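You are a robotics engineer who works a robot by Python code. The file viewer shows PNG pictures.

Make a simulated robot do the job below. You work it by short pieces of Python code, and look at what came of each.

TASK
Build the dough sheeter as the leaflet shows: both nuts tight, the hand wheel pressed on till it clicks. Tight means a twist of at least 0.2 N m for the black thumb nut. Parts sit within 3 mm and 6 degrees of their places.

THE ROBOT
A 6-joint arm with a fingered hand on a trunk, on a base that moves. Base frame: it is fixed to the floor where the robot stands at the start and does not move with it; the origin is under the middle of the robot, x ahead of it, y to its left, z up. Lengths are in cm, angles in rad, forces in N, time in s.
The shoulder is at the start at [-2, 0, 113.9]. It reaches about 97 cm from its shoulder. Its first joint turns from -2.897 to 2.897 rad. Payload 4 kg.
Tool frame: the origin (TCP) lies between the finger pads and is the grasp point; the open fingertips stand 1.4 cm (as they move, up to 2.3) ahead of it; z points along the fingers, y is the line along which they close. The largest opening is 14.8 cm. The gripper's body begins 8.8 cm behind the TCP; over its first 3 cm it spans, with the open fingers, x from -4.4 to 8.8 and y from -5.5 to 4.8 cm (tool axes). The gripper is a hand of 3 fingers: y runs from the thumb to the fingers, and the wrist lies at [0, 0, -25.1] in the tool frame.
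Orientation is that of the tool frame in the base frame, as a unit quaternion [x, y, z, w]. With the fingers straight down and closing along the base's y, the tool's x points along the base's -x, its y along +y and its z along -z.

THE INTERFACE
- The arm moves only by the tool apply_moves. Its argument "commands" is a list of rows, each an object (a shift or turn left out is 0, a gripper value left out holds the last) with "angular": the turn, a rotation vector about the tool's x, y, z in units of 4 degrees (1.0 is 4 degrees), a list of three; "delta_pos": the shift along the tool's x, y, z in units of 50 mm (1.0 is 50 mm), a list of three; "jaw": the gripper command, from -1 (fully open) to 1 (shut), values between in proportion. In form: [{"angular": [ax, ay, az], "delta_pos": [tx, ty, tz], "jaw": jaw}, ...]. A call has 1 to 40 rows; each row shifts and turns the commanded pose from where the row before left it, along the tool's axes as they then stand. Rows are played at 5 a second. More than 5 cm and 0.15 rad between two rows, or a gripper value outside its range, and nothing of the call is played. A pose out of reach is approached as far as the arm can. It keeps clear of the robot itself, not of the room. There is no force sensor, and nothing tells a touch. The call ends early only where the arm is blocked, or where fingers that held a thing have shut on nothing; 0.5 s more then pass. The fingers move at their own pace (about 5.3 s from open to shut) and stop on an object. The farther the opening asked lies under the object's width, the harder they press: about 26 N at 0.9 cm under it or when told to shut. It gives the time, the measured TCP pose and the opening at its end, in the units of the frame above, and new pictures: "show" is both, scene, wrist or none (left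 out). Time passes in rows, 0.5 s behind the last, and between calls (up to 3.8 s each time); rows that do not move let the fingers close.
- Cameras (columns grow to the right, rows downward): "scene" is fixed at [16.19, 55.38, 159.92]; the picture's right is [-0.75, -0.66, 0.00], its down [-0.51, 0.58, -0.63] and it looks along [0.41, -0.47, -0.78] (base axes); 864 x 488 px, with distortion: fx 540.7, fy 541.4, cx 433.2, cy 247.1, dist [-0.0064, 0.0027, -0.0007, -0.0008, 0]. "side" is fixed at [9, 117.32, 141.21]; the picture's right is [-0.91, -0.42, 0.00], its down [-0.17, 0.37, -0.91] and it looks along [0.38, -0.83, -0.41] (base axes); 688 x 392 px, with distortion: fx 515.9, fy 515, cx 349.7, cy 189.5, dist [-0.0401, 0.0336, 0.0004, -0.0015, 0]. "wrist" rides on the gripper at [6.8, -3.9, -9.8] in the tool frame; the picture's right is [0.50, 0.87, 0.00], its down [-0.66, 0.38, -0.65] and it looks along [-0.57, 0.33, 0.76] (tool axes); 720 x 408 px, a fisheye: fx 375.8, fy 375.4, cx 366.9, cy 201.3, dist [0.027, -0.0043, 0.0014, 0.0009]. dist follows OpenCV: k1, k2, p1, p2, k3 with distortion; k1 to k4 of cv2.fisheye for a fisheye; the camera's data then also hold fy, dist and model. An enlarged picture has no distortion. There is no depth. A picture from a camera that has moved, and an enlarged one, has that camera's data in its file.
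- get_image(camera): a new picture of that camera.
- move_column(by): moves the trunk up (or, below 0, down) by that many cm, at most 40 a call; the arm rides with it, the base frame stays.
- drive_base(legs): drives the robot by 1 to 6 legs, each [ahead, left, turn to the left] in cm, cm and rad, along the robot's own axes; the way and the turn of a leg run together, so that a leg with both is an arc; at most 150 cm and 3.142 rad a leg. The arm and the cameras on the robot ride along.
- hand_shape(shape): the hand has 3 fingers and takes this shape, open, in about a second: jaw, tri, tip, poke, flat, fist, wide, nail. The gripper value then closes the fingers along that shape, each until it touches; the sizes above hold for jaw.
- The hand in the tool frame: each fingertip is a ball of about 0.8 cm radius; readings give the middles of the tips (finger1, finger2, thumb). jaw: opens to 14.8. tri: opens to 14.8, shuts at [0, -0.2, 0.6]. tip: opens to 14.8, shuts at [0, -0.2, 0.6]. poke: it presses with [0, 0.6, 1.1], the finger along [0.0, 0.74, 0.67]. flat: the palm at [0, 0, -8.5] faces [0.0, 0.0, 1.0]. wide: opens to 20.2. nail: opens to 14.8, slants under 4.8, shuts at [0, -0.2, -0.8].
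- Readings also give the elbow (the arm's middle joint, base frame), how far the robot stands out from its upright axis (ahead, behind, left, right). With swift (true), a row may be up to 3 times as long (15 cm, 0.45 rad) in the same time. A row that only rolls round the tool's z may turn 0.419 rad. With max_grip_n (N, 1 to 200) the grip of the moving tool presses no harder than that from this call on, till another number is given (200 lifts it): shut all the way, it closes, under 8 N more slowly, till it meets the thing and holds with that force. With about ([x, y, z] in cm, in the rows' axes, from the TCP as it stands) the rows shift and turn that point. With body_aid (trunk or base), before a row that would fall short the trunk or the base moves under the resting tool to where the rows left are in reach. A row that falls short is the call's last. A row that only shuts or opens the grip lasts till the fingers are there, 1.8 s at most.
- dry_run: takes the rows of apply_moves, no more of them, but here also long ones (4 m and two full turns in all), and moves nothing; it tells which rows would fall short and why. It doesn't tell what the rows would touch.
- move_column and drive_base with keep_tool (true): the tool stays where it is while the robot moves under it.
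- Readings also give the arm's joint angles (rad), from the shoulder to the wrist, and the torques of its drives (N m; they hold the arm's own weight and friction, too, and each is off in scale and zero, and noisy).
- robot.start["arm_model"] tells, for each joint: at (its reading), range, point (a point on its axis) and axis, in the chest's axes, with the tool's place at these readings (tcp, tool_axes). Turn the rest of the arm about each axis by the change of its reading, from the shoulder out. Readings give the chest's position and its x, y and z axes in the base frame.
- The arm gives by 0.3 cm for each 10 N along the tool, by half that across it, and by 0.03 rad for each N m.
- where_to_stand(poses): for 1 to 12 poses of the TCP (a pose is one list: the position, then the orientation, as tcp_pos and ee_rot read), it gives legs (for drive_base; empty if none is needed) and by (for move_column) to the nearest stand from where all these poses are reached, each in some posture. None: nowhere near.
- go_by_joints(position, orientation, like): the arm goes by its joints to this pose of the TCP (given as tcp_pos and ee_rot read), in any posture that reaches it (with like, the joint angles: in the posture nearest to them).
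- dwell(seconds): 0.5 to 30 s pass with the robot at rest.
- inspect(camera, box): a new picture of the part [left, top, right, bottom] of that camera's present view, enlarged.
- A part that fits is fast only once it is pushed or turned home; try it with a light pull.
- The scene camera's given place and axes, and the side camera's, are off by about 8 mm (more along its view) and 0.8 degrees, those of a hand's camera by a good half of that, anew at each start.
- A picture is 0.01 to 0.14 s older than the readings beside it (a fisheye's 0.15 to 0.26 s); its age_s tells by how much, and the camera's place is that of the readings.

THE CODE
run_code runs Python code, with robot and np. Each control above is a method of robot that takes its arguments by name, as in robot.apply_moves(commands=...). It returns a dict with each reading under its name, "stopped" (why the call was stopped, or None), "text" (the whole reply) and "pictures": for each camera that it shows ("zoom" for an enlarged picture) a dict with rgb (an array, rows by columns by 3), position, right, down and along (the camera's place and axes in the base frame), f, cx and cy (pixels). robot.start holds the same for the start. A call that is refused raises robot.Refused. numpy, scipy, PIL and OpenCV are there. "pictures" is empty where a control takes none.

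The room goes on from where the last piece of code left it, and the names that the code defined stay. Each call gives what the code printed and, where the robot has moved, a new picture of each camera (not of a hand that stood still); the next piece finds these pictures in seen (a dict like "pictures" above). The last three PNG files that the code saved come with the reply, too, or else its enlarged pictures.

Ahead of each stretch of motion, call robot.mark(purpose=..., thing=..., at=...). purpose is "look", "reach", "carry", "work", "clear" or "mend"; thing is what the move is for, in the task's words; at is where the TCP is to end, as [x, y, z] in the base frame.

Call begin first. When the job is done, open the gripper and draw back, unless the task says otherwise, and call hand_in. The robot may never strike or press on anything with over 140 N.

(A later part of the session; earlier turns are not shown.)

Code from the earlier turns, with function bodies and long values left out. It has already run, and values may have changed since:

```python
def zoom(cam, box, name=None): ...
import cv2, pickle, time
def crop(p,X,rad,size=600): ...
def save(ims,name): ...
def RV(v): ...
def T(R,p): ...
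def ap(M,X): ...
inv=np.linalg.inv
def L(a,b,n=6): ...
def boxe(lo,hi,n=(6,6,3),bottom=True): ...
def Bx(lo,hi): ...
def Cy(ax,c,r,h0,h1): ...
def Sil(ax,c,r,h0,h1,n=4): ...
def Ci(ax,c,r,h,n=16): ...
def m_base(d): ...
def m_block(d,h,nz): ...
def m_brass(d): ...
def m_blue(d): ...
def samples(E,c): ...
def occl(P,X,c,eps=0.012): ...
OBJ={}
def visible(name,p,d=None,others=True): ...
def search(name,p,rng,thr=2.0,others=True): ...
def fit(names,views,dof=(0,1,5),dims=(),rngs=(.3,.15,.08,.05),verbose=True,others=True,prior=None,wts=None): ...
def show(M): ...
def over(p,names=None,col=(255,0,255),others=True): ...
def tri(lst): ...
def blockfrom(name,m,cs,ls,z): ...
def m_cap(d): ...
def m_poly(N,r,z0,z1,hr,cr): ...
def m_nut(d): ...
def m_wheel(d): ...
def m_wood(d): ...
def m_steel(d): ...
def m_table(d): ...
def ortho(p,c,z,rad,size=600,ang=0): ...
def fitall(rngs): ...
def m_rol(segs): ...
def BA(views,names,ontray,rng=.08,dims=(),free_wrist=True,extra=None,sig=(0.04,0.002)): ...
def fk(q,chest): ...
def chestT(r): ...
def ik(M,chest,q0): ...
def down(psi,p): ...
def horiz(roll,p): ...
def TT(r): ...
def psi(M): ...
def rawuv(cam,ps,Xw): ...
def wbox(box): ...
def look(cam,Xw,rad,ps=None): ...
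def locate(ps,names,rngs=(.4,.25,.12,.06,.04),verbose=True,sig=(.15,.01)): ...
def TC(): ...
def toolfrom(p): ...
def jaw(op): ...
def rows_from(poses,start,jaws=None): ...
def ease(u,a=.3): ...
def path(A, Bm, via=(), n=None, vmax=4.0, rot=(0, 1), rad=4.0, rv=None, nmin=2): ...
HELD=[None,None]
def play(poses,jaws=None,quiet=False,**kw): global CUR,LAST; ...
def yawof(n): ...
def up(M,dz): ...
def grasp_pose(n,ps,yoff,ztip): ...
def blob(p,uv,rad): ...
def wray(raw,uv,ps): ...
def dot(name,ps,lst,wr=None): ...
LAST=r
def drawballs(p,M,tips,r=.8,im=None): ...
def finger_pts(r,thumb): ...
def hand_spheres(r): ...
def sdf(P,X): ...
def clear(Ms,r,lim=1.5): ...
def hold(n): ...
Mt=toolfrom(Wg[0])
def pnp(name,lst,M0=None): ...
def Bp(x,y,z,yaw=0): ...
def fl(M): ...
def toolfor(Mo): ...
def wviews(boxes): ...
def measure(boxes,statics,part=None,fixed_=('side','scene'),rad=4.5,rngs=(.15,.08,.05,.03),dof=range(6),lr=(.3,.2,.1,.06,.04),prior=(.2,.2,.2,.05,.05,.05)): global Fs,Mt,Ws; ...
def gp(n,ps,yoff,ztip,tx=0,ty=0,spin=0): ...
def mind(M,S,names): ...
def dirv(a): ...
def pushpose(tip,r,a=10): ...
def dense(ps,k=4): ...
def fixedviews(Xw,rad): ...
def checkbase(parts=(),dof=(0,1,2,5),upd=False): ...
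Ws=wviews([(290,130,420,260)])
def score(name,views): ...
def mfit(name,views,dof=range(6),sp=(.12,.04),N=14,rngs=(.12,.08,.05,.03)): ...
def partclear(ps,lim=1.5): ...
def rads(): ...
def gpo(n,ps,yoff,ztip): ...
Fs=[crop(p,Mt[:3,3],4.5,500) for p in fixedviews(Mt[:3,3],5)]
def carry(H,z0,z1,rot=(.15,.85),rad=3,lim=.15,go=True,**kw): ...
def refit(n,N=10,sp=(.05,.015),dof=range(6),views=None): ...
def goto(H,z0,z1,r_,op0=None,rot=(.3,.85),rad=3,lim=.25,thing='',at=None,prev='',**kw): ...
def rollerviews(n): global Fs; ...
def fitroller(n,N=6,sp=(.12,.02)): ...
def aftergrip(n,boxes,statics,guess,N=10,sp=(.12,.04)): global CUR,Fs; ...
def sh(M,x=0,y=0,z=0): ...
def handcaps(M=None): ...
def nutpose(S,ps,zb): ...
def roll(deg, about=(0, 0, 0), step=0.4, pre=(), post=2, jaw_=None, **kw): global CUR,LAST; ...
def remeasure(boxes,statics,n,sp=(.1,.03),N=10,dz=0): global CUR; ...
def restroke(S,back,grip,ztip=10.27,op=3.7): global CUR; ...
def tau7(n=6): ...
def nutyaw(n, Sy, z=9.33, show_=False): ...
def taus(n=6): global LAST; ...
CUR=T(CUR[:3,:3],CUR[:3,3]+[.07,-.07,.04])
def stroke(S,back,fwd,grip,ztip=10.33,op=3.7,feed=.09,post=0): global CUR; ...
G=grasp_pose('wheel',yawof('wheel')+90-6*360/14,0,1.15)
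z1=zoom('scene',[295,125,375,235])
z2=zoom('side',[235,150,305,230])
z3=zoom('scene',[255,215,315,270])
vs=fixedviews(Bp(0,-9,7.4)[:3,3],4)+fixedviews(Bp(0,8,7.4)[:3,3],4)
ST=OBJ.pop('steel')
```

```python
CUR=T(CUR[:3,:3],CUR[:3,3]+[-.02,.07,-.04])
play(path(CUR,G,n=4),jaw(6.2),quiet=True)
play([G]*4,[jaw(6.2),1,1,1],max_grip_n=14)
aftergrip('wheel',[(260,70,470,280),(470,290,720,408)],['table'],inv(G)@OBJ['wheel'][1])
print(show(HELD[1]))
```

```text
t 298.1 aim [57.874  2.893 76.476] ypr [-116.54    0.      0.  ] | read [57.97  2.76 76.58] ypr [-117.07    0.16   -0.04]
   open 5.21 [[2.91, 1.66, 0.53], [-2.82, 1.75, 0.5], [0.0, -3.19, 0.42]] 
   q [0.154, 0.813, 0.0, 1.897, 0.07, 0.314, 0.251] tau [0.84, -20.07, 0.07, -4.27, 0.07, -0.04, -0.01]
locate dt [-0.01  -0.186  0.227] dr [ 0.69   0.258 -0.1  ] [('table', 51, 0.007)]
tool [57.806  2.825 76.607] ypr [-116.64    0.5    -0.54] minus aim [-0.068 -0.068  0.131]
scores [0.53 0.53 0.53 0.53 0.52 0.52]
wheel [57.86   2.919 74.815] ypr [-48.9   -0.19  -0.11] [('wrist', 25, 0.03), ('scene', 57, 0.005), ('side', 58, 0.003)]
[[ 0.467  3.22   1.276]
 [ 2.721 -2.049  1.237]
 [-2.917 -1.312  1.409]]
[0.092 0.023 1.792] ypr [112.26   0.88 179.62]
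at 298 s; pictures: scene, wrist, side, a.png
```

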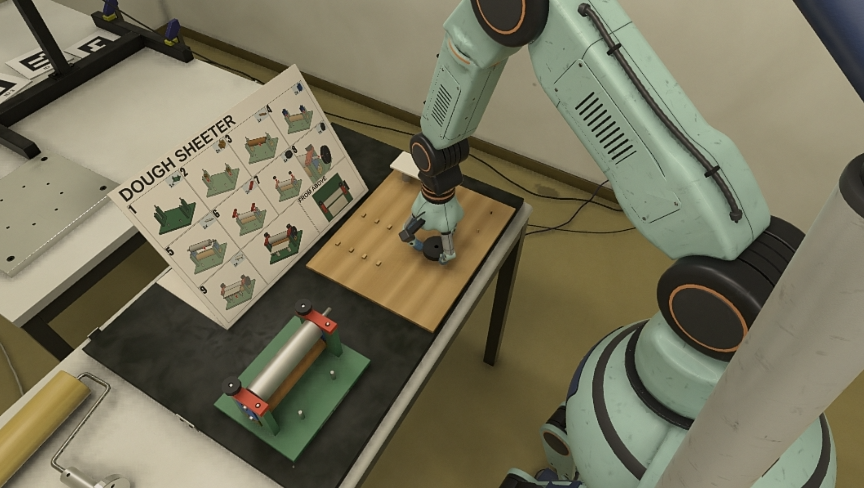

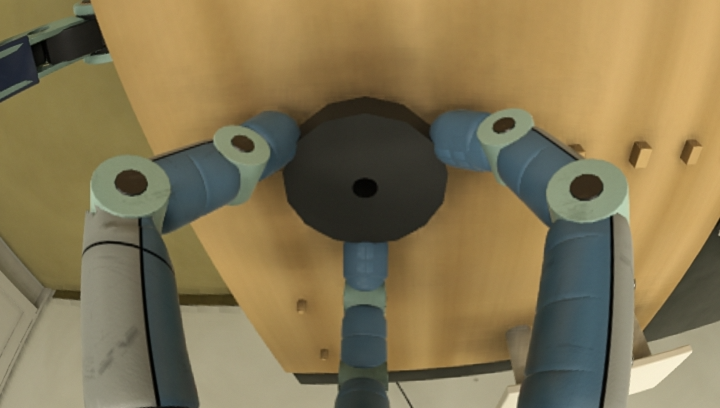

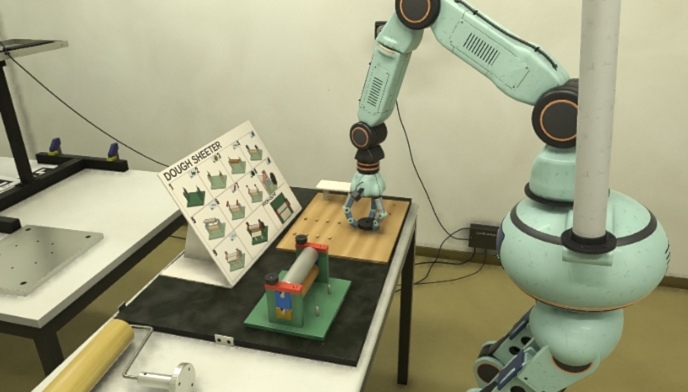

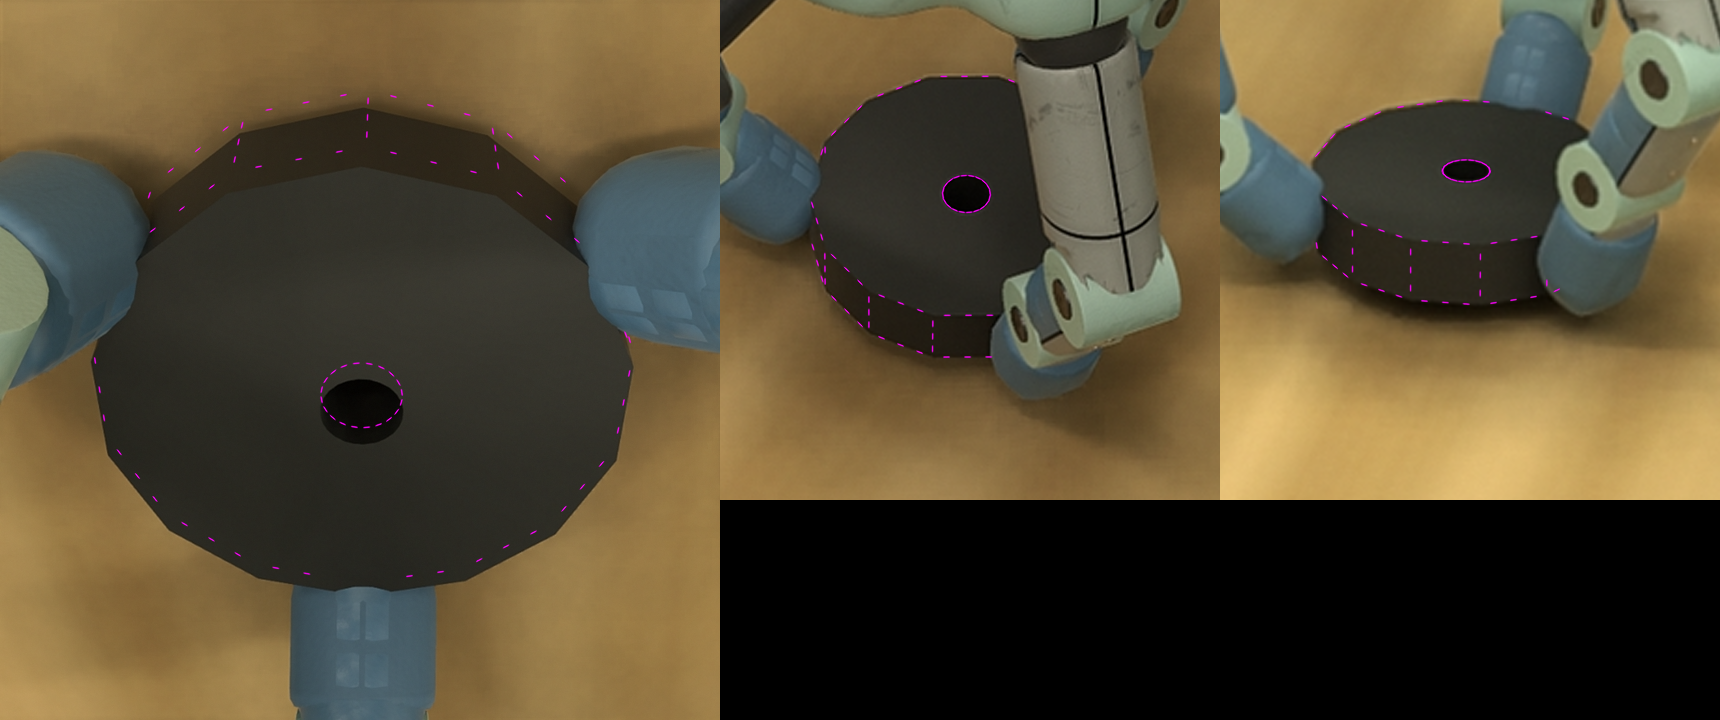

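```python
CUR=G.copy();HELD[0]=None
fit('wheel',Fs,range(6),rngs=(.08,.05,.03));measure([(260,70,470,280),(470,290,720,408)],['wheel','table'])
HELD[:]=['wheel',inv(Mt)@OBJ['wheel'][1]];print(show(HELD[1]))
TIP=np.array([.03,-11.24,7.5])
def wheelpose(rl,gap,dx=0,dz=0):
    M=horiz(rl,[0,0,0]);M[:3,3]=ap(OBJ['base'][1],TIP+[dx,-gap,dz])-M[:3,:3]@HELD[1][:3,3];return M
H=wheelpose(-60,.7);H1=wheelpose(-60,1.5)
ps=path(CUR,H1,via=[[*CUR[:2,3],85],wheelpose(-60,7.5,dz=.5)[:3,3]],rot=(.12,.92),rad=4)+[wheelpose(-60,g) for g in (1.2,.9,.7,.7,.7)]
dn=[p for p in dense(ps) if np.linalg.norm(p[:3,3]-CUR[:3,3])>.6]
S=hand_spheres(3.35)
print(len(ps),clear(dn,rads(),5),partclear(dn),'lowest',np.round([(ap(M,S[:,:3])[:,2]-S[:,3]).min() for M in ps],1))
print(robot.dry_run(commands=rows_from(ps,CUR))['text'])
q=LAST['joint angles']
for p in ps:
    q,e=ik(p,chestT(LAST),q);print(np.round(q,2),ap(p,[0,0,-25.1]).round(1))
```

```text
wheel [57.859  2.921 74.817] ypr [-48.48  -0.19  -0.12] [('scene', 57, 0.003), ('side', 58, 0.003)]
locate dt [ 0.008  0.052 -0.006] dr [-0.031  0.241 -0.315] [('wheel', 69, 0.004), ('table', 53, 0.019)]
tool [57.798  2.938 76.473] ypr [-116.85   -0.14   -0.2 ] minus aim [-0.076  0.045 -0.003]
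[0.016 0.068 1.656] ypr [ 111.63    0.33 -179.92]
24 {'base': (3.58, 'th'), 'blue2': (3.41, 'th'), 'brass1': (3.67, 'th'), 'cap1': (3.58, 'f1'), 'nut1': (3.44, 'f1'), 'wheel': (-0.38, 'th'), 'table': (3.1, 'body'), 'wood': (4.03, 'th'), 'steel': (2.53, 'th')} {'steel': (0.98, 81, 90)} lowest [75.2 75.8 76.7 77.9 79.3 80.8 81.4 81.5 81.2 80.8 80.5 80.1 79.7 79.5 79.2 78.8 77.7 77.6 77.5 77.5 77.5 77.5 77.5 77.5]
every row is in reach
fingertips at the last pose, as now bent (base frame): [[59.9, 26.5, 85.9], [62.8, 26.9, 81.0], [57.2, 26.1, 81.0]]
[0.15 0.81 0.   1.89 0.06 0.32 0.26] [ 57.9   2.9 101.8]
[0.15 0.8  0.   1.9  0.05 0.33 0.26] [ 57.9   2.9 102.3]
[0.16 0.77 0.   1.91 0.1  0.34 0.21] [ 57.7   2.6 103.3]
[ 0.19  0.74  0.    1.93  0.3   0.35 -0.06] [ 57.1   1.  104.6]
[ 0.26  0.71  0.    1.95  0.6   0.41 -0.46] [ 56.1  -1.8 105.9]
[ 0.3   0.68  0.    1.96  0.8   0.52 -0.75] [ 55.4  -3.9 106.9]
[ 0.32  0.69  0.    1.96  0.95  0.62 -0.96] [ 55.2  -4.8 106.6]
[ 0.33  0.73  0.    1.94  1.05  0.73 -1.13] [ 55.3  -5.5 105.2]
[ 0.34  0.78  0.    1.91  1.13  0.84 -1.27] [ 55.7  -5.9 103.3]
[ 0.34  0.85  0.    1.86  1.17  0.96 -1.38] [ 56.3  -6.1 100.9]
[ 0.33  0.92  0.    1.8   1.21  1.07 -1.47] [57.2 -6.  98.2]
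[ 0.31  1.    0.    1.73  1.23  1.19 -1.54] [58.2 -5.5 95.4]
[ 0.29  1.08  0.    1.65  1.24  1.31 -1.61] [59.5 -4.7 92.4]
[ 0.26  1.16  0.    1.56  1.25  1.43 -1.66] [60.8 -3.6 89.4]
[ 0.23  1.24  0.    1.46  1.25  1.55 -1.71] [62.1 -2.4 86.5]
[ 0.2   1.32  0.    1.37  1.26  1.65 -1.75] [63.3 -1.2 84. ]
[ 0.18  1.36  0.    1.32  1.26  1.7  -1.76] [63.8 -0.2 82.7]
[ 0.17  1.36  0.    1.32  1.27  1.7  -1.77] [63.8  0.4 82.6]
[ 0.17  1.36  0.    1.32  1.27  1.69 -1.77] [63.8  0.6 82.5]
[ 0.16  1.36  0.    1.33  1.28  1.69 -1.77] [63.8  0.9 82.5]
[ 0.16  1.36  0.    1.33  1.28  1.69 -1.78] [63.7  1.2 82.5]
[ 0.15  1.35  0.    1.33  1.29  1.69 -1.78] [63.7  1.4 82.5]
[ 0.15  1.35  0.    1.33  1.29  1.69 -1.78] [63.7  1.4 82.5]
[ 0.15  1.35  0.    1.33  1.29  1.69 -1.78] [63.7  1.4 82.5]
at 298 s; pictures: scene, wrist, side, a.png
```

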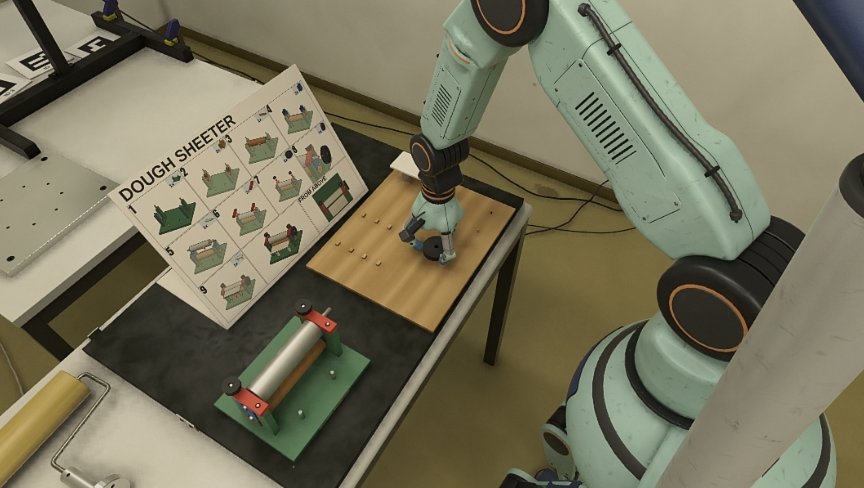

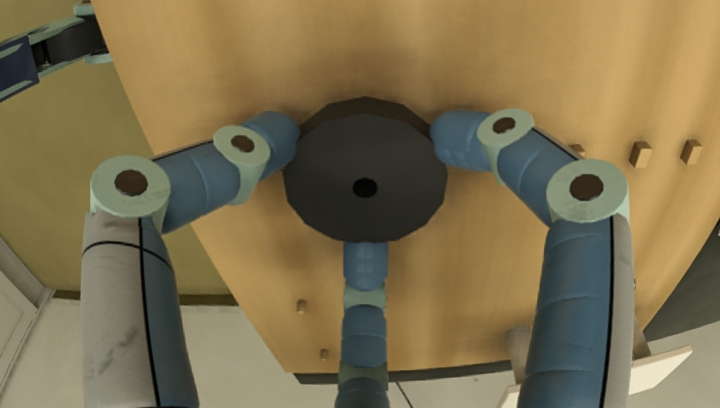

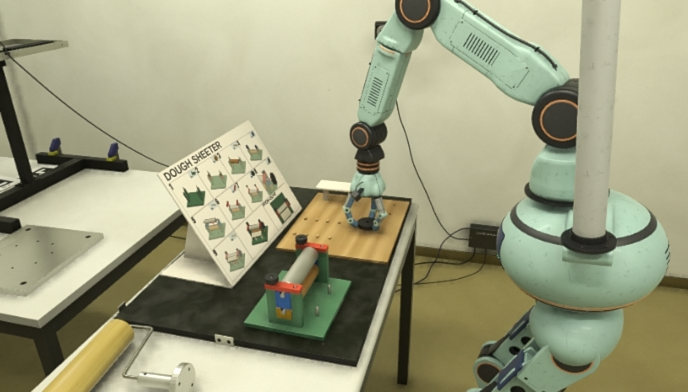

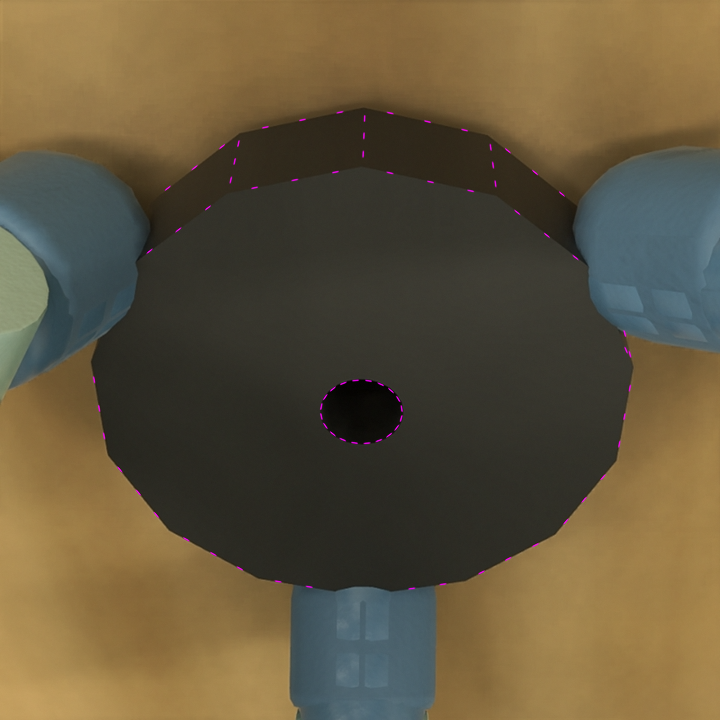

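```python
ps=path(CUR,H1,via=[[*CUR[:2,3],85.5],wheelpose(-60,6,dz=1.2)[:3,3]],rot=(.14,.95),rad=4)+[wheelpose(-60,g) for g in (1.2,.9,.7,.7,.7)]
dn=[p for p in dense(ps) if np.linalg.norm(p[:3,3]-CUR[:3,3])>.6];c=clear(dn,rads(),6);print(len(ps),c,partclear(dn));assert c['table'][0]>3.5
robot.mark(purpose='carry',thing='hand wheel',at=fl(wheelpose(-60,-1.0)))
r=play(ps)
```

```text
24 {'base': (3.58, 'th'), 'blue2': (3.41, 'th'), 'brass1': (3.67, 'th'), 'cap1': (3.58, 'f1'), 'nut1': (3.44, 'f1'), 'wheel': (-0.38, 'th'), 'table': (3.55, 'body'), 'wood': (4.03, 'th'), 'pegs': (5.32, 'f2'), 'steel': (2.53, 'th')} {'steel': (0.98, 81, 90)}
t 303.0 aim [59.819 26.208 82.541] ypr [ 8.84 60.   90.  ] | read [59.95 26.05 82.71] ypr [ 8.53 59.9  89.86]
   open 5.21 [[2.78, 1.66, 0.46], [-2.89, 1.59, 0.46], [-0.02, -3.28, 0.48]] 
   q [0.157, 1.349, 0.0, 1.34, 1.286, 1.686, -1.78] tau [1.0, -22.52, 0.07, -4.23, 0.44, 1.11, 0.05]
at 303 s; pictures: scene, wrist, side
```

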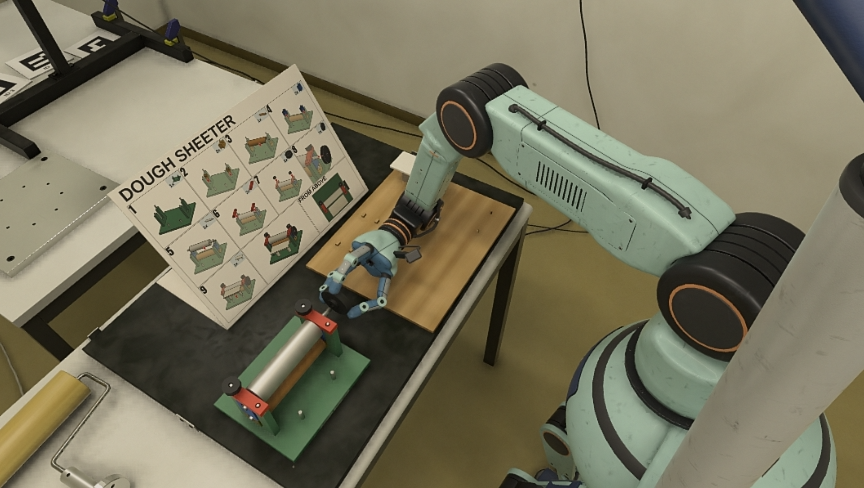

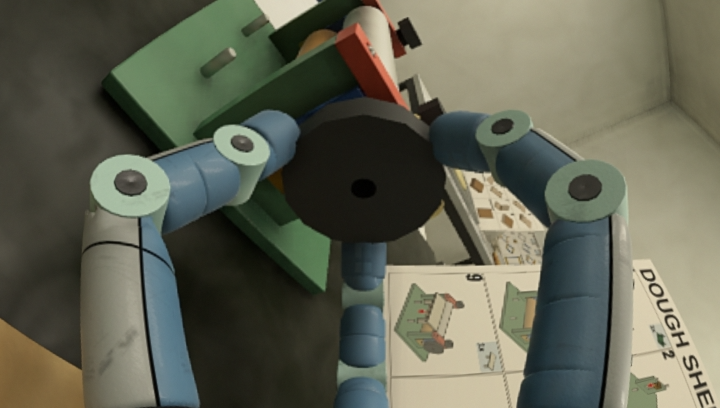

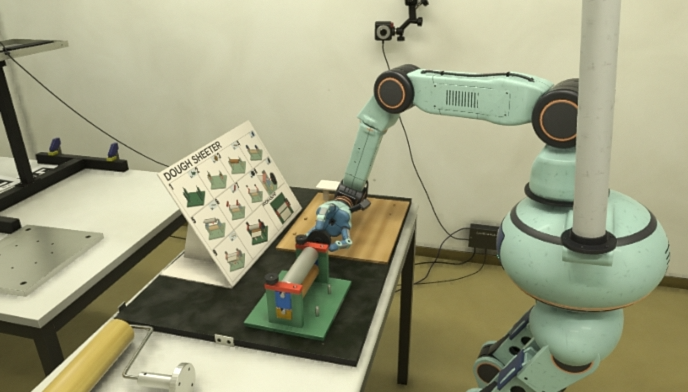

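```python
BXW=[(270,80,460,260),(260,0,440,125),(90,0,290,160),(215,190,345,305)]
def wheelrep():
    M=inv(OBJ['base'][1])@OBJ['wheel'][1];print('hub',M[:3,3],'minus tip',M[:3,3]-TIP,'axis(outward) dx,dz deg',np.degrees(M[0,2]),np.degrees(M[2,2]))
    M=inv(OBJ['base'][1])@Mt;print('tool in base',M[:3,3],'axis dx,dz',np.degrees(-M[0,2]),np.degrees(-M[2,2]))
remeasure(BXW,['base','cap1','cap2','nut1','nut2'],'wheel');wheelrep();TAU0=np.array(LAST['joint torques'])
```

```text
locate dt [-0.05   0.03   0.258] dr [-0.073 -0.077 -0.072] [('base', 4, 0.008), ('cap1', 10, 0.018), ('nut1', 25, 0.006), ('base', 50, 0.003), ('cap1', 45, 0.012), ('cap2', 59, 0.014), ('nut1', 21, 0.004), ('nut2', 89, 0.008), ('base', 57, 0.004), ('base', 8, 0.011)]
tool [59.788 26.226 82.793] ypr [ 8.63 59.93 89.83] minus aim [-0.031  0.018  0.252]
wheel [59.597 27.907 82.767] ypr [ 8.49 -7.92 89.86] [('wrist', 70, 0.005), ('wrist', 24, 0.003), ('wrist', 4, 0.006), ('wrist', 9, 0.004), ('side', 58, 0.003), ('scene', 76, 0.009)]
in base frame [  0.021 -11.883   7.678] ypr [-0.38 -7.92 89.86]
slip [ 0.006 -0.073 -0.034] ypr [-0.52  0.04 -0.18]
scores [0.67 0.67 0.67 0.67 0.67 0.67]
wheel [59.597 27.911 82.769] ypr [ 8.55 -7.92 90.  ] [('wrist', 70, 0.007), ('side', 56, 0.004), ('scene', 76, 0.006)]
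in base [  0.021 -11.879   7.68 ] ypr [-0.33 -7.92 90.  ]
held [-0.053  0.048  1.694] ypr [ 112.14    0.24 -179.95]
tool-aim [-0.031  0.018  0.252] tips in base [[-0.0, -13.11, 10.94], [2.77, -13.12, 6.0], [-2.88, -13.09, 6.04]]
hub [  0.021 -11.879   7.68 ] minus tip [-0.009 -0.639  0.18 ] axis(outward) dx,dz deg -0.3293375917751141 0.0031147224374203555
tool in base [ -0.05  -13.573   7.704] axis dx,dz -0.1030864872146365 0.08412161793161543
at 303 s; pictures: a.png
```

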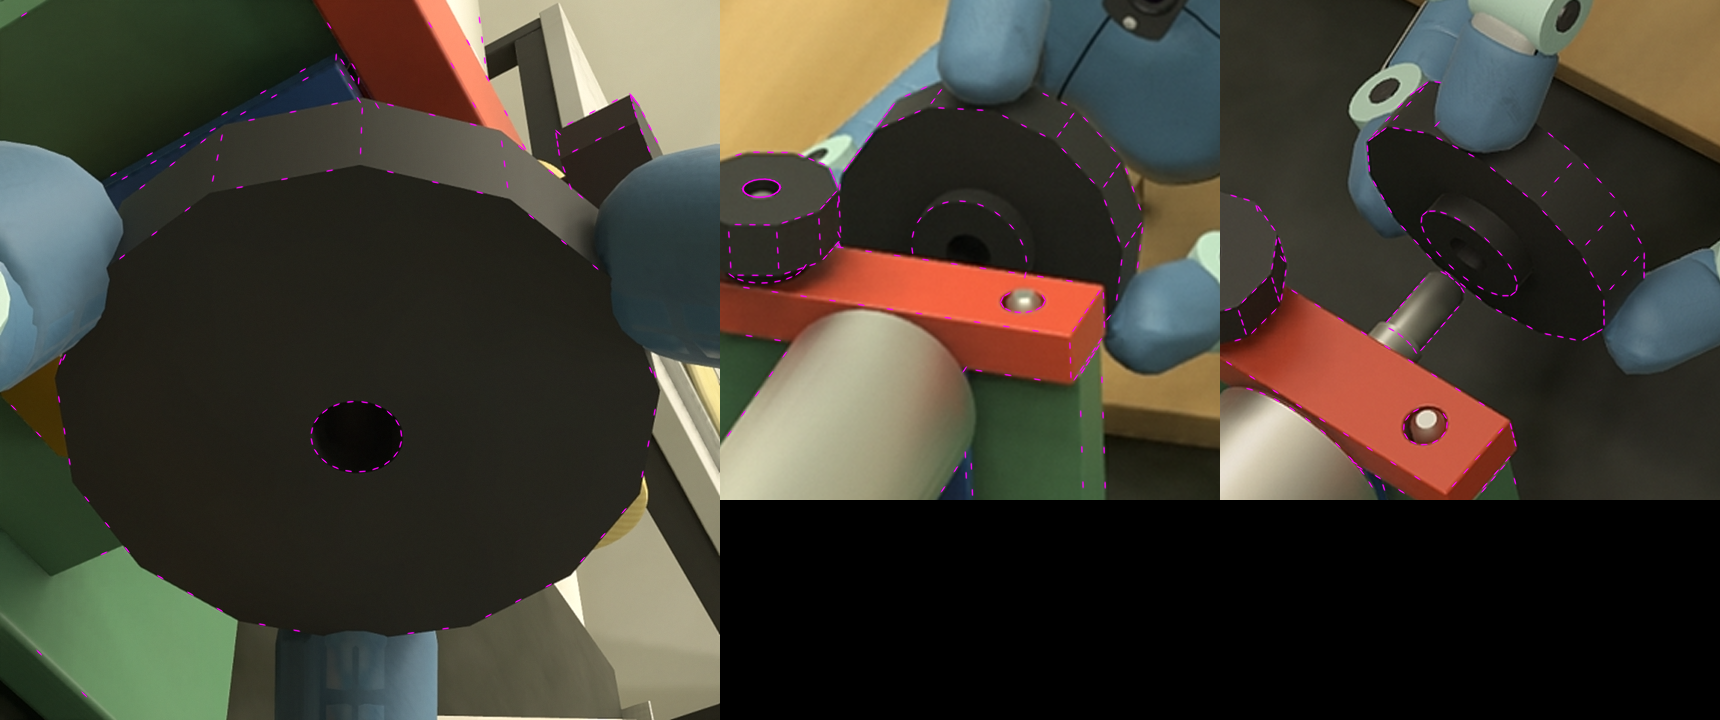

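```python
A=sh(CUR,.01,.4,-.19);Bq=sh(CUR,.01,1.1,-.19)
play(path(CUR,A,n=2)+path(A,Bq,n=4)+[Bq,Bq])
def force():
    q=np.array(LAST['joint angles']);ch=chestT(LAST);F0=fk(q,ch);J=[]
    for i in (0,1,3,4,5,6):
        d=q.copy();d[i]+=1e-4;J.append((ap(fk(d,ch),[0,0,1])-ap(F0,[0,0,1]))/1e-4/100)
    dt=(np.array(LAST['joint torques'])-TAU0)[[0,1,3,4,5,6]];w=np.array([1,.5,1,3,3,3])
    f=np.linalg.lstsq(np.array(J)*w[:,None],dt*w,rcond=None)[0];f=OBJ['base'][1][:3,:3].T@f;print('force in base axes',f.round(1));return f
force();remeasure(BXW,['base','cap1','cap2','nut1','nut2'],'wheel');wheelrep()
```

```text
t 304.7 aim [59.659 27.296 82.351] ypr [ 8.84 60.   90.  ] | read [59.9  26.99 82.35] ypr [ 8.53 59.9  89.86]
   open 5.21 [[2.78, 1.66, 0.46], [-2.89, 1.59, 0.46], [-0.02, -3.28, 0.48]] 
   q [0.138, 1.351, 0.0, 1.347, 1.302, 1.676, -1.787] tau [0.56, -22.56, -0.11, -4.01, 0.38, 1.01, 0.07]
force in base axes [-0.1  0.8 -0.4]
locate dt [-0.009 -0.036  0.222] dr [-0.038 -0.08  -0.1  ] [('base', 4, 0.002), ('cap1', 9, 0.018), ('nut1', 19, 0.008), ('base', 49, 0.003), ('cap1', 42, 0.01), ('cap2', 59, 0.013), ('nut1', 10, 0.018), ('nut2', 90, 0.01), ('base', 56, 0.004), ('base', 9, 0.018)]
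tool [59.675 27.249 82.573] ypr [ 8.66 59.93 89.9 ] minus aim [ 0.016 -0.047  0.222]
wheel [59.481 28.927 82.553] ypr [ 8.44 -7.95 89.94] [('wrist', 70, 0.005), ('wrist', 24, 0.003), ('wrist', 4, 0.005), ('wrist', 9, 0.004), ('side', 42, 0.005), ('scene', 65, 0.009)]
in base frame [  0.064 -10.857   7.464] ypr [-0.43 -7.95 89.94]
slip [-0.004  0.003  0.006] ypr [ 0.02 -0.07 -0.1 ]
scores [0.64 0.64 0.64 0.64 0.64 0.64]
wheel [59.482 28.932 82.554] ypr [ 8.49 -7.94 90.06] [('wrist', 69, 0.007), ('side', 42, 0.004), ('scene', 65, 0.006)]
in base [  0.065 -10.853   7.465] ypr [-0.38 -7.94 90.06]
held [-0.048  0.047  1.693] ypr [ 112.14    0.26 -179.92]
tool-aim [ 0.016 -0.047  0.222] tips in base [[0.04, -12.08, 10.72], [2.82, -12.09, 5.78], [-2.83, -12.06, 5.82]]
hub [  0.065 -10.853   7.465] minus tip [ 0.035  0.387 -0.035] axis(outward) dx,dz deg -0.3747213016972573 -0.06250150395146152
tool in base [ -0.004 -12.545   7.484] axis dx,dz -0.13095637150860606 0.04978230055461421
at 305 s; pictures: scene, wrist, side, a.png
```

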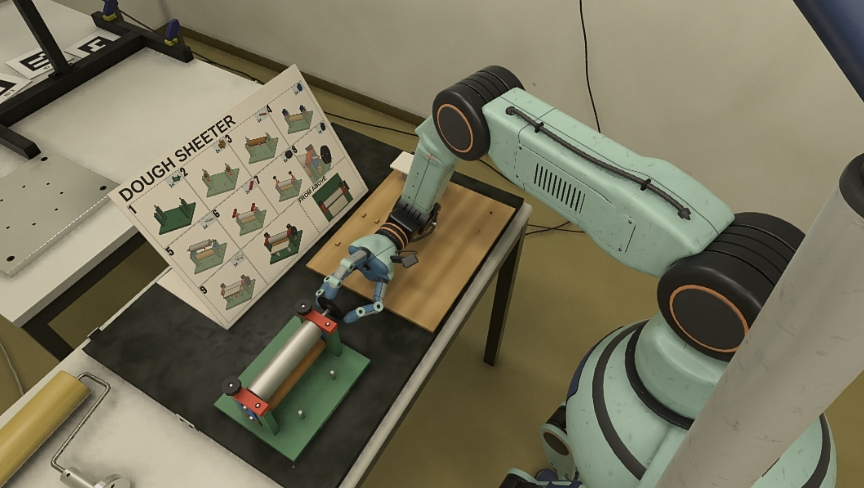

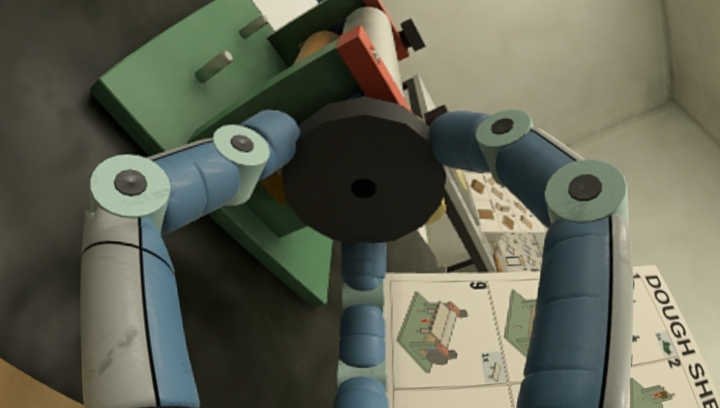

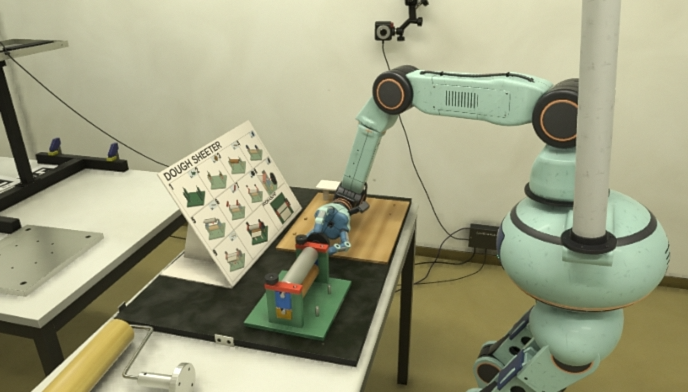

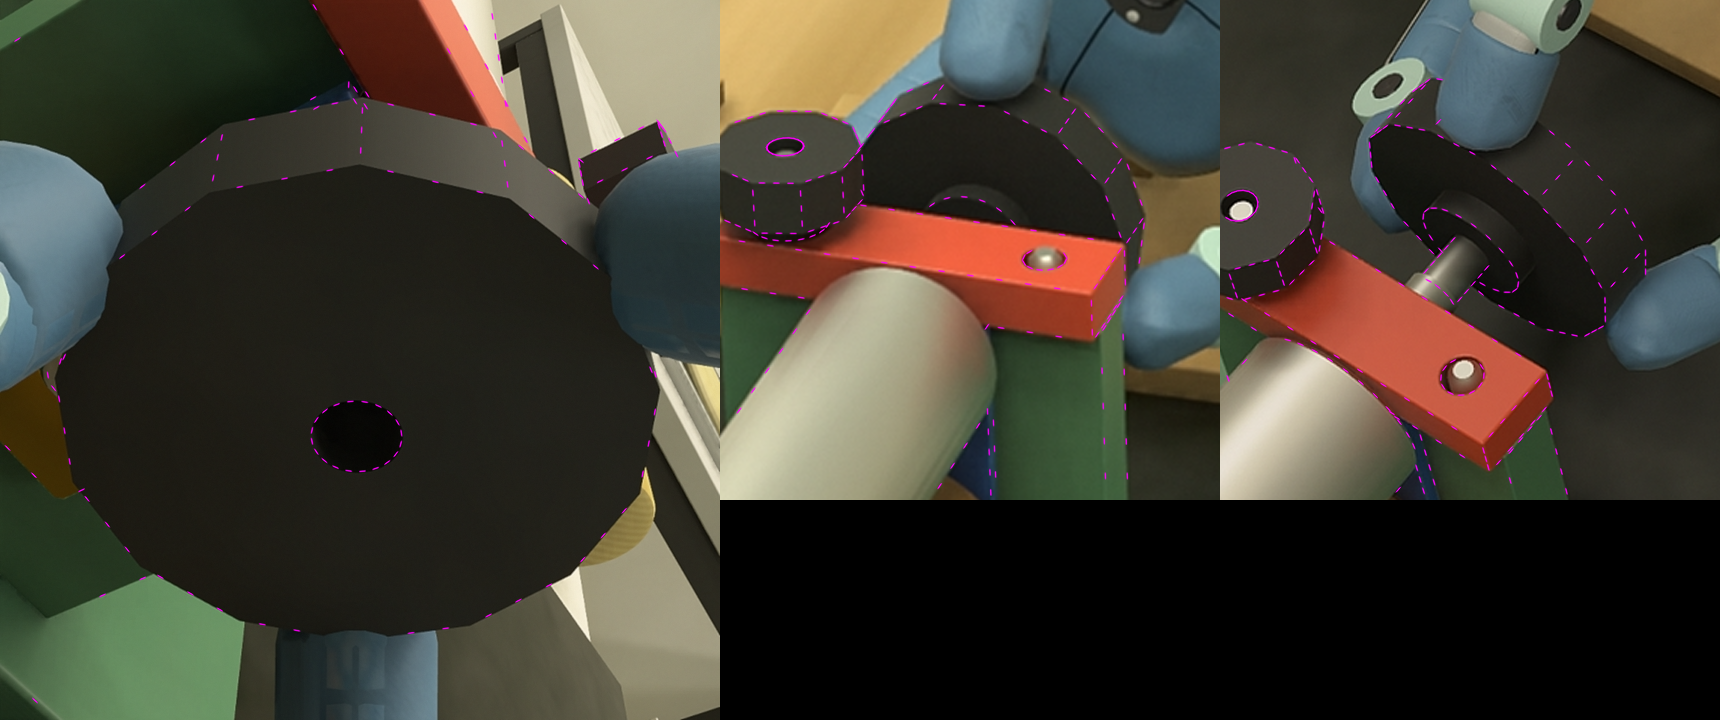

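```python
robot.mark(purpose='work',thing='hand wheel',at=fl(sh(CUR,0,1.4,0)))
Bq=sh(CUR,-.03,1.35,.02)
play(path(CUR,Bq,n=7)+[Bq,Bq],1,max_grip_n=22)
def wheelcheck(dy=0):
    global CUR
    force();AIM=CUR.copy();CUR=sh(CUR,0,dy,.2);remeasure(BXW,['base','cap1','cap2','nut1','nut2'],'wheel');CUR=AIM;wheelrep();print('aim in base',ap(inv(OBJ['base'][1]),CUR[:3,3]))
    vs=fixedviews(Bp(0,-9,7.4)[:3,3],4)+fixedviews(Bp(0,8,7.4)[:3,3],4)
    fit('steel',vs,(0,1,5),rngs=(.2,.12,.08,.05));print('steel',show(inv(OBJ['base'][1])@OBJ['steel'][1]),'hub on the roller',ap(inv(OBJ['steel'][1]),OBJ['wheel'][1][:3,3]))
    checkbase()
    c=crop(vs[0],Bp(0,-9.8,7.5)[:3,3],2.2,700);g=(255*(c['rgb']/255.)**.55).astype(np.uint8)
    save([over(Ws[0]),g,over(crop(vs[2],Bp(0,7.5,7.5)[:3,3],3,700))],'a.png')
wheelcheck(-.15)
```

```text
t 306.6 aim [59.422 28.625 82.371] ypr [ 8.84 60.   90.  ] | read [59.44 28.15 82.51] ypr [ 8.53 59.9  89.86]
   open 5.19 [[2.84, 1.55, 0.51], [-2.85, 1.55, 0.54], [-0.02, -3.28, 0.48]] 
   q [0.117, 1.344, 0.0, 1.368, 1.318, 1.663, -1.798] tau [-0.93, -22.98, 0.15, -4.43, 0.63, 1.59, 0.08]
force in base axes [0.3 3.5 2. ]
locate dt [-0.082  0.031  0.044] dr [-0.085 -0.083 -0.002] [('base', 8, 0.004), ('cap1', 12, 0.015), ('nut1', 10, 0.012), ('base', 44, 0.003), ('cap1', 37, 0.006), ('cap2', 60, 0.013), ('nut2', 89, 0.011), ('base', 55, 0.004), ('base', 11, 0.026)]
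tool [59.369 28.502 82.607] ypr [ 8.67 59.93 89.81] minus aim [-0.076  0.024  0.035]
wheel [59.134 30.119 82.598] ypr [ 8.65 -9.22 89.78] [('wrist', 70, 0.004), ('wrist', 23, 0.003), ('wrist', 4, 0.006), ('wrist', 9, 0.002), ('side', 34, 0.004), ('scene', 48, 0.009)]
in base frame [-0.095 -9.626  7.509] ypr [-0.23 -9.22 89.78]
slip [-0.046  0.018  0.059] ypr [ 1.29  0.05 -0.23]
scores [0.66 0.66 0.66 0.66 0.66 0.66]
wheel [59.136 30.122 82.6  ] ypr [ 8.69 -9.24 89.82] [('wrist', 70, 0.006), ('side', 33, 0.003), ('scene', 48, 0.007)]
in base [-0.093 -9.623  7.511] ypr [-0.18 -9.24 89.82]
held [-0.013  0.014  1.638] ypr [110.83   0.16 179.89]
tool-aim [-0.076  0.024  0.035] tips in base [[-0.19, -10.74, 10.75], [2.66, -10.72, 5.83], [-2.94, -10.78, 5.86]]
hub [-0.093 -9.623  7.511] minus tip [-0.123  1.617  0.011] axis(outward) dx,dz deg -0.20875699831567412 0.1754930103696488
tool in base [ -0.113 -11.26    7.517] axis dx,dz -0.032818020244145124 0.09698116730029124
aim in base [ -0.042 -11.146   7.282]
steel [57.668 39.688 82.589] ypr [8.75 0.   0.  ] [('scene', 34, 0.028), ('side', 31, 0.007), ('scene', 44, 0.011), ('side', 47, 0.009)]
steel [-0.067  0.055  7.5  ] ypr [-0.13  0.    0.  ] hub on the roller [-0.004 -9.678  0.011]
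base [57.751 39.641 75.089] ypr [8.92 0.   0.  ] [('scene', 43, 0.014), ('side', 46, 0.01), ('scene', 61, 0.007), ('side', 93, 0.013)]
base moved [ 0.007 -0.005  0.   ] ypr [0.04 0.   0.  ]
at 307 s; pictures: scene, wrist, side
```

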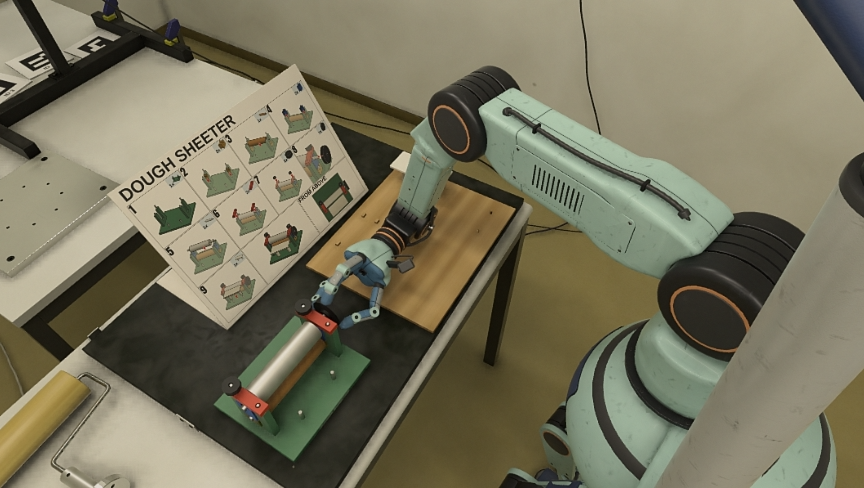

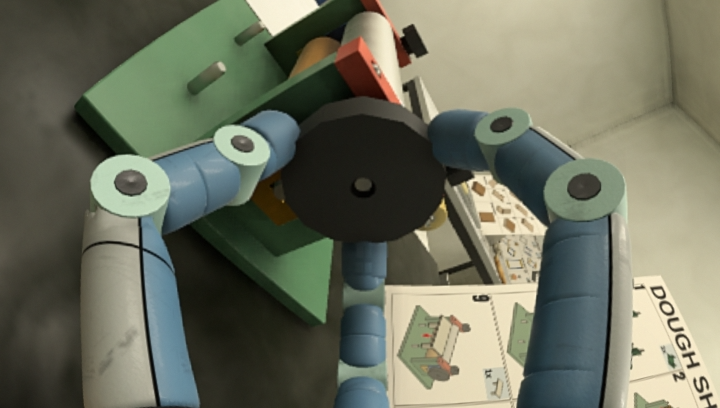

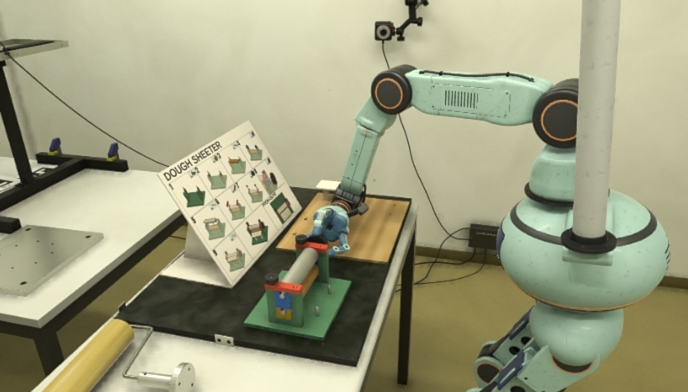

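View /workdir/runs/start0/a.png

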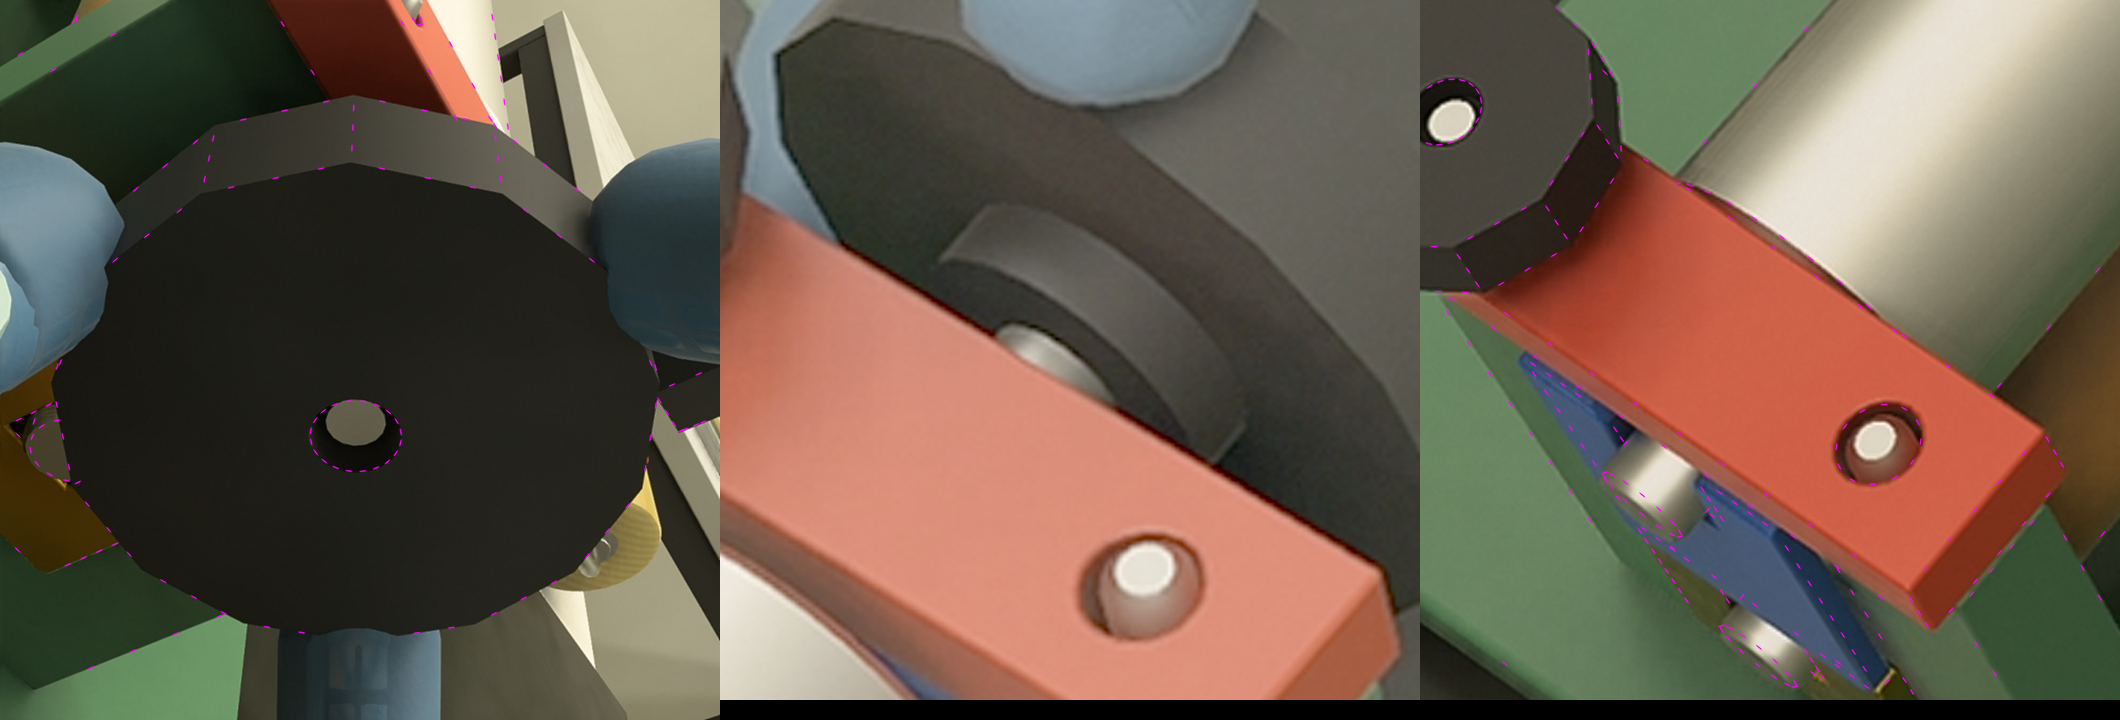

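```python
def holepic():
    p=zoom('wrist',[330,152,398,220]);g=(255*(p['rgb']/255.)**.55).astype(np.uint8)
    c=crop(look('scene',Bp(0,-9.6,7.5)[:3,3],3),Bp(0,-9.6,7.7)[:3,3],1.3,g.shape[0]);return np.hstack([g,(255*(c['rgb']/255.)**.55).astype(np.uint8)])
HP=[holepic()];save(HP,'c.png')
```

```text
at 307 s; pictures: c.png
```

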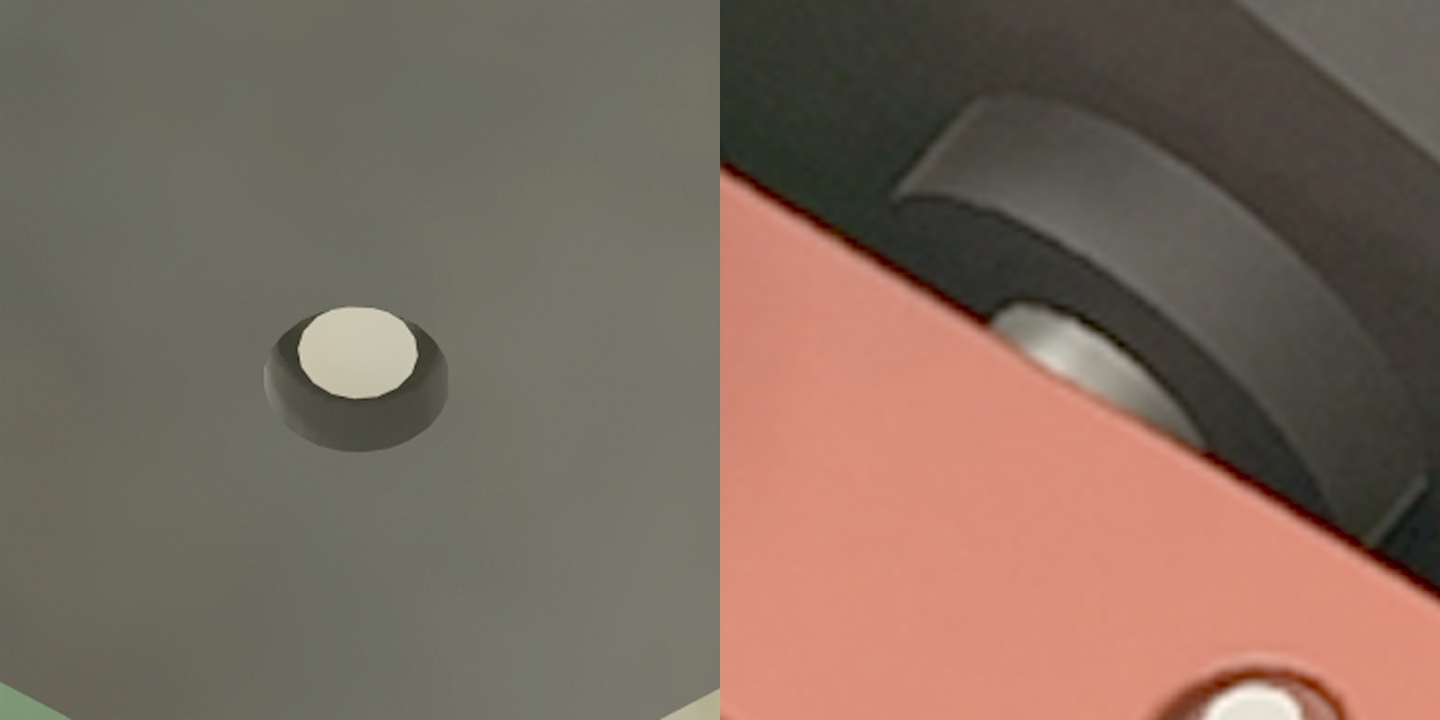

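```python
Bq=sh(CUR,0,.5,0)
play(path(CUR,Bq,n=4)+[Bq,Bq])
wheelcheck(-.4);HP.append(holepic());save([np.vstack(HP[-2:])],'c.png')
```

```text
t 307.9 aim [59.344 29.119 82.371] ypr [ 8.84 60.   90.  ] | read [59.61 28.34 82.4 ] ypr [ 8.71 59.72 89.85]
   open 5.22 [[2.73, 1.62, 0.53], [-2.85, 1.55, 0.54], [-0.03, -3.17, 0.5]] 
   q [0.113, 1.344, 0.0, 1.365, 1.321, 1.663, -1.798] tau [-5.5, -22.07, 0.12, -3.56, 0.85, 1.08, 0.07]
force in base axes [ 1.5 12.5  0.3]
locate dt [ 0.013 -0.113  0.022] dr [-0.028 -0.133  0.046] [('base', 8, 0.007), ('cap1', 10, 0.007), ('nut1', 10, 0.004), ('base', 43, 0.003), ('cap1', 36, 0.008), ('cap2', 60, 0.013), ('nut2', 90, 0.011), ('base', 55, 0.006), ('base', 11, 0.058)]
tool [59.421 28.613 82.6  ] ypr [ 8.81 59.87 89.9 ] minus aim [ 0.014 -0.111  0.029]
wheel [59.188 30.151 82.602] ypr [ 8.92 -9.18 89.94] [('wrist', 68, 0.002), ('wrist', 24, 0.001), ('wrist', 1, 0.004), ('wrist', 9, 0.002), ('side', 29, 0.004), ('scene', 45, 0.006)]
in base frame [-0.037 -9.602  7.513] ypr [ 0.05 -9.18 89.94]
slip [-0.009  0.009  0.082] ypr [-0.12  0.19  0.1 ]
scores [0.67 0.67 0.67 0.67 0.67 0.67]
wheel [59.189 30.152 82.603] ypr [ 8.93 -9.12 89.96] [('wrist', 68, 0.003), ('side', 28, 0.004), ('scene', 45, 0.005)]
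in base [-0.036 -9.602  7.514] ypr [ 0.06 -9.12 89.96]
held [-0.001  0.01   1.556] ypr [ 111.01   -0.03 -179.99]
tool-aim [ 0.014 -0.111  0.029] tips in base [[-0.01, -10.63, 10.68], [2.73, -10.62, 5.82], [-2.77, -10.66, 5.89]]
hub [-0.036 -9.602  7.514] minus tip [-0.066  1.638  0.014] axis(outward) dx,dz deg 0.05100142859262222 0.041097047096030716
tool in base [ -0.045 -11.158   7.511] axis dx,dz 0.014978550462065377 0.048300643384495474
aim in base [ -0.042 -10.646   7.282]
steel [57.68  39.778 82.589] ypr [8.93 0.   0.  ] [('scene', 34, 0.012), ('side', 31, 0.005), ('scene', 41, 0.011), ('side', 45, 0.01)]
steel [-0.042  0.142  7.5  ] ypr [0.06 0.   0.  ] hub on the roller [-0.004 -9.744  0.014]
base [57.751 39.641 75.089] ypr [8.91 0.   0.  ] [('scene', 43, 0.015), ('side', 47, 0.011), ('scene', 61, 0.008), ('side', 92, 0.012)]
base moved [ 0.007 -0.004  0.   ] ypr [0.04 0.   0.  ]
at 308 s; pictures: scene, wrist, side, c.png
```

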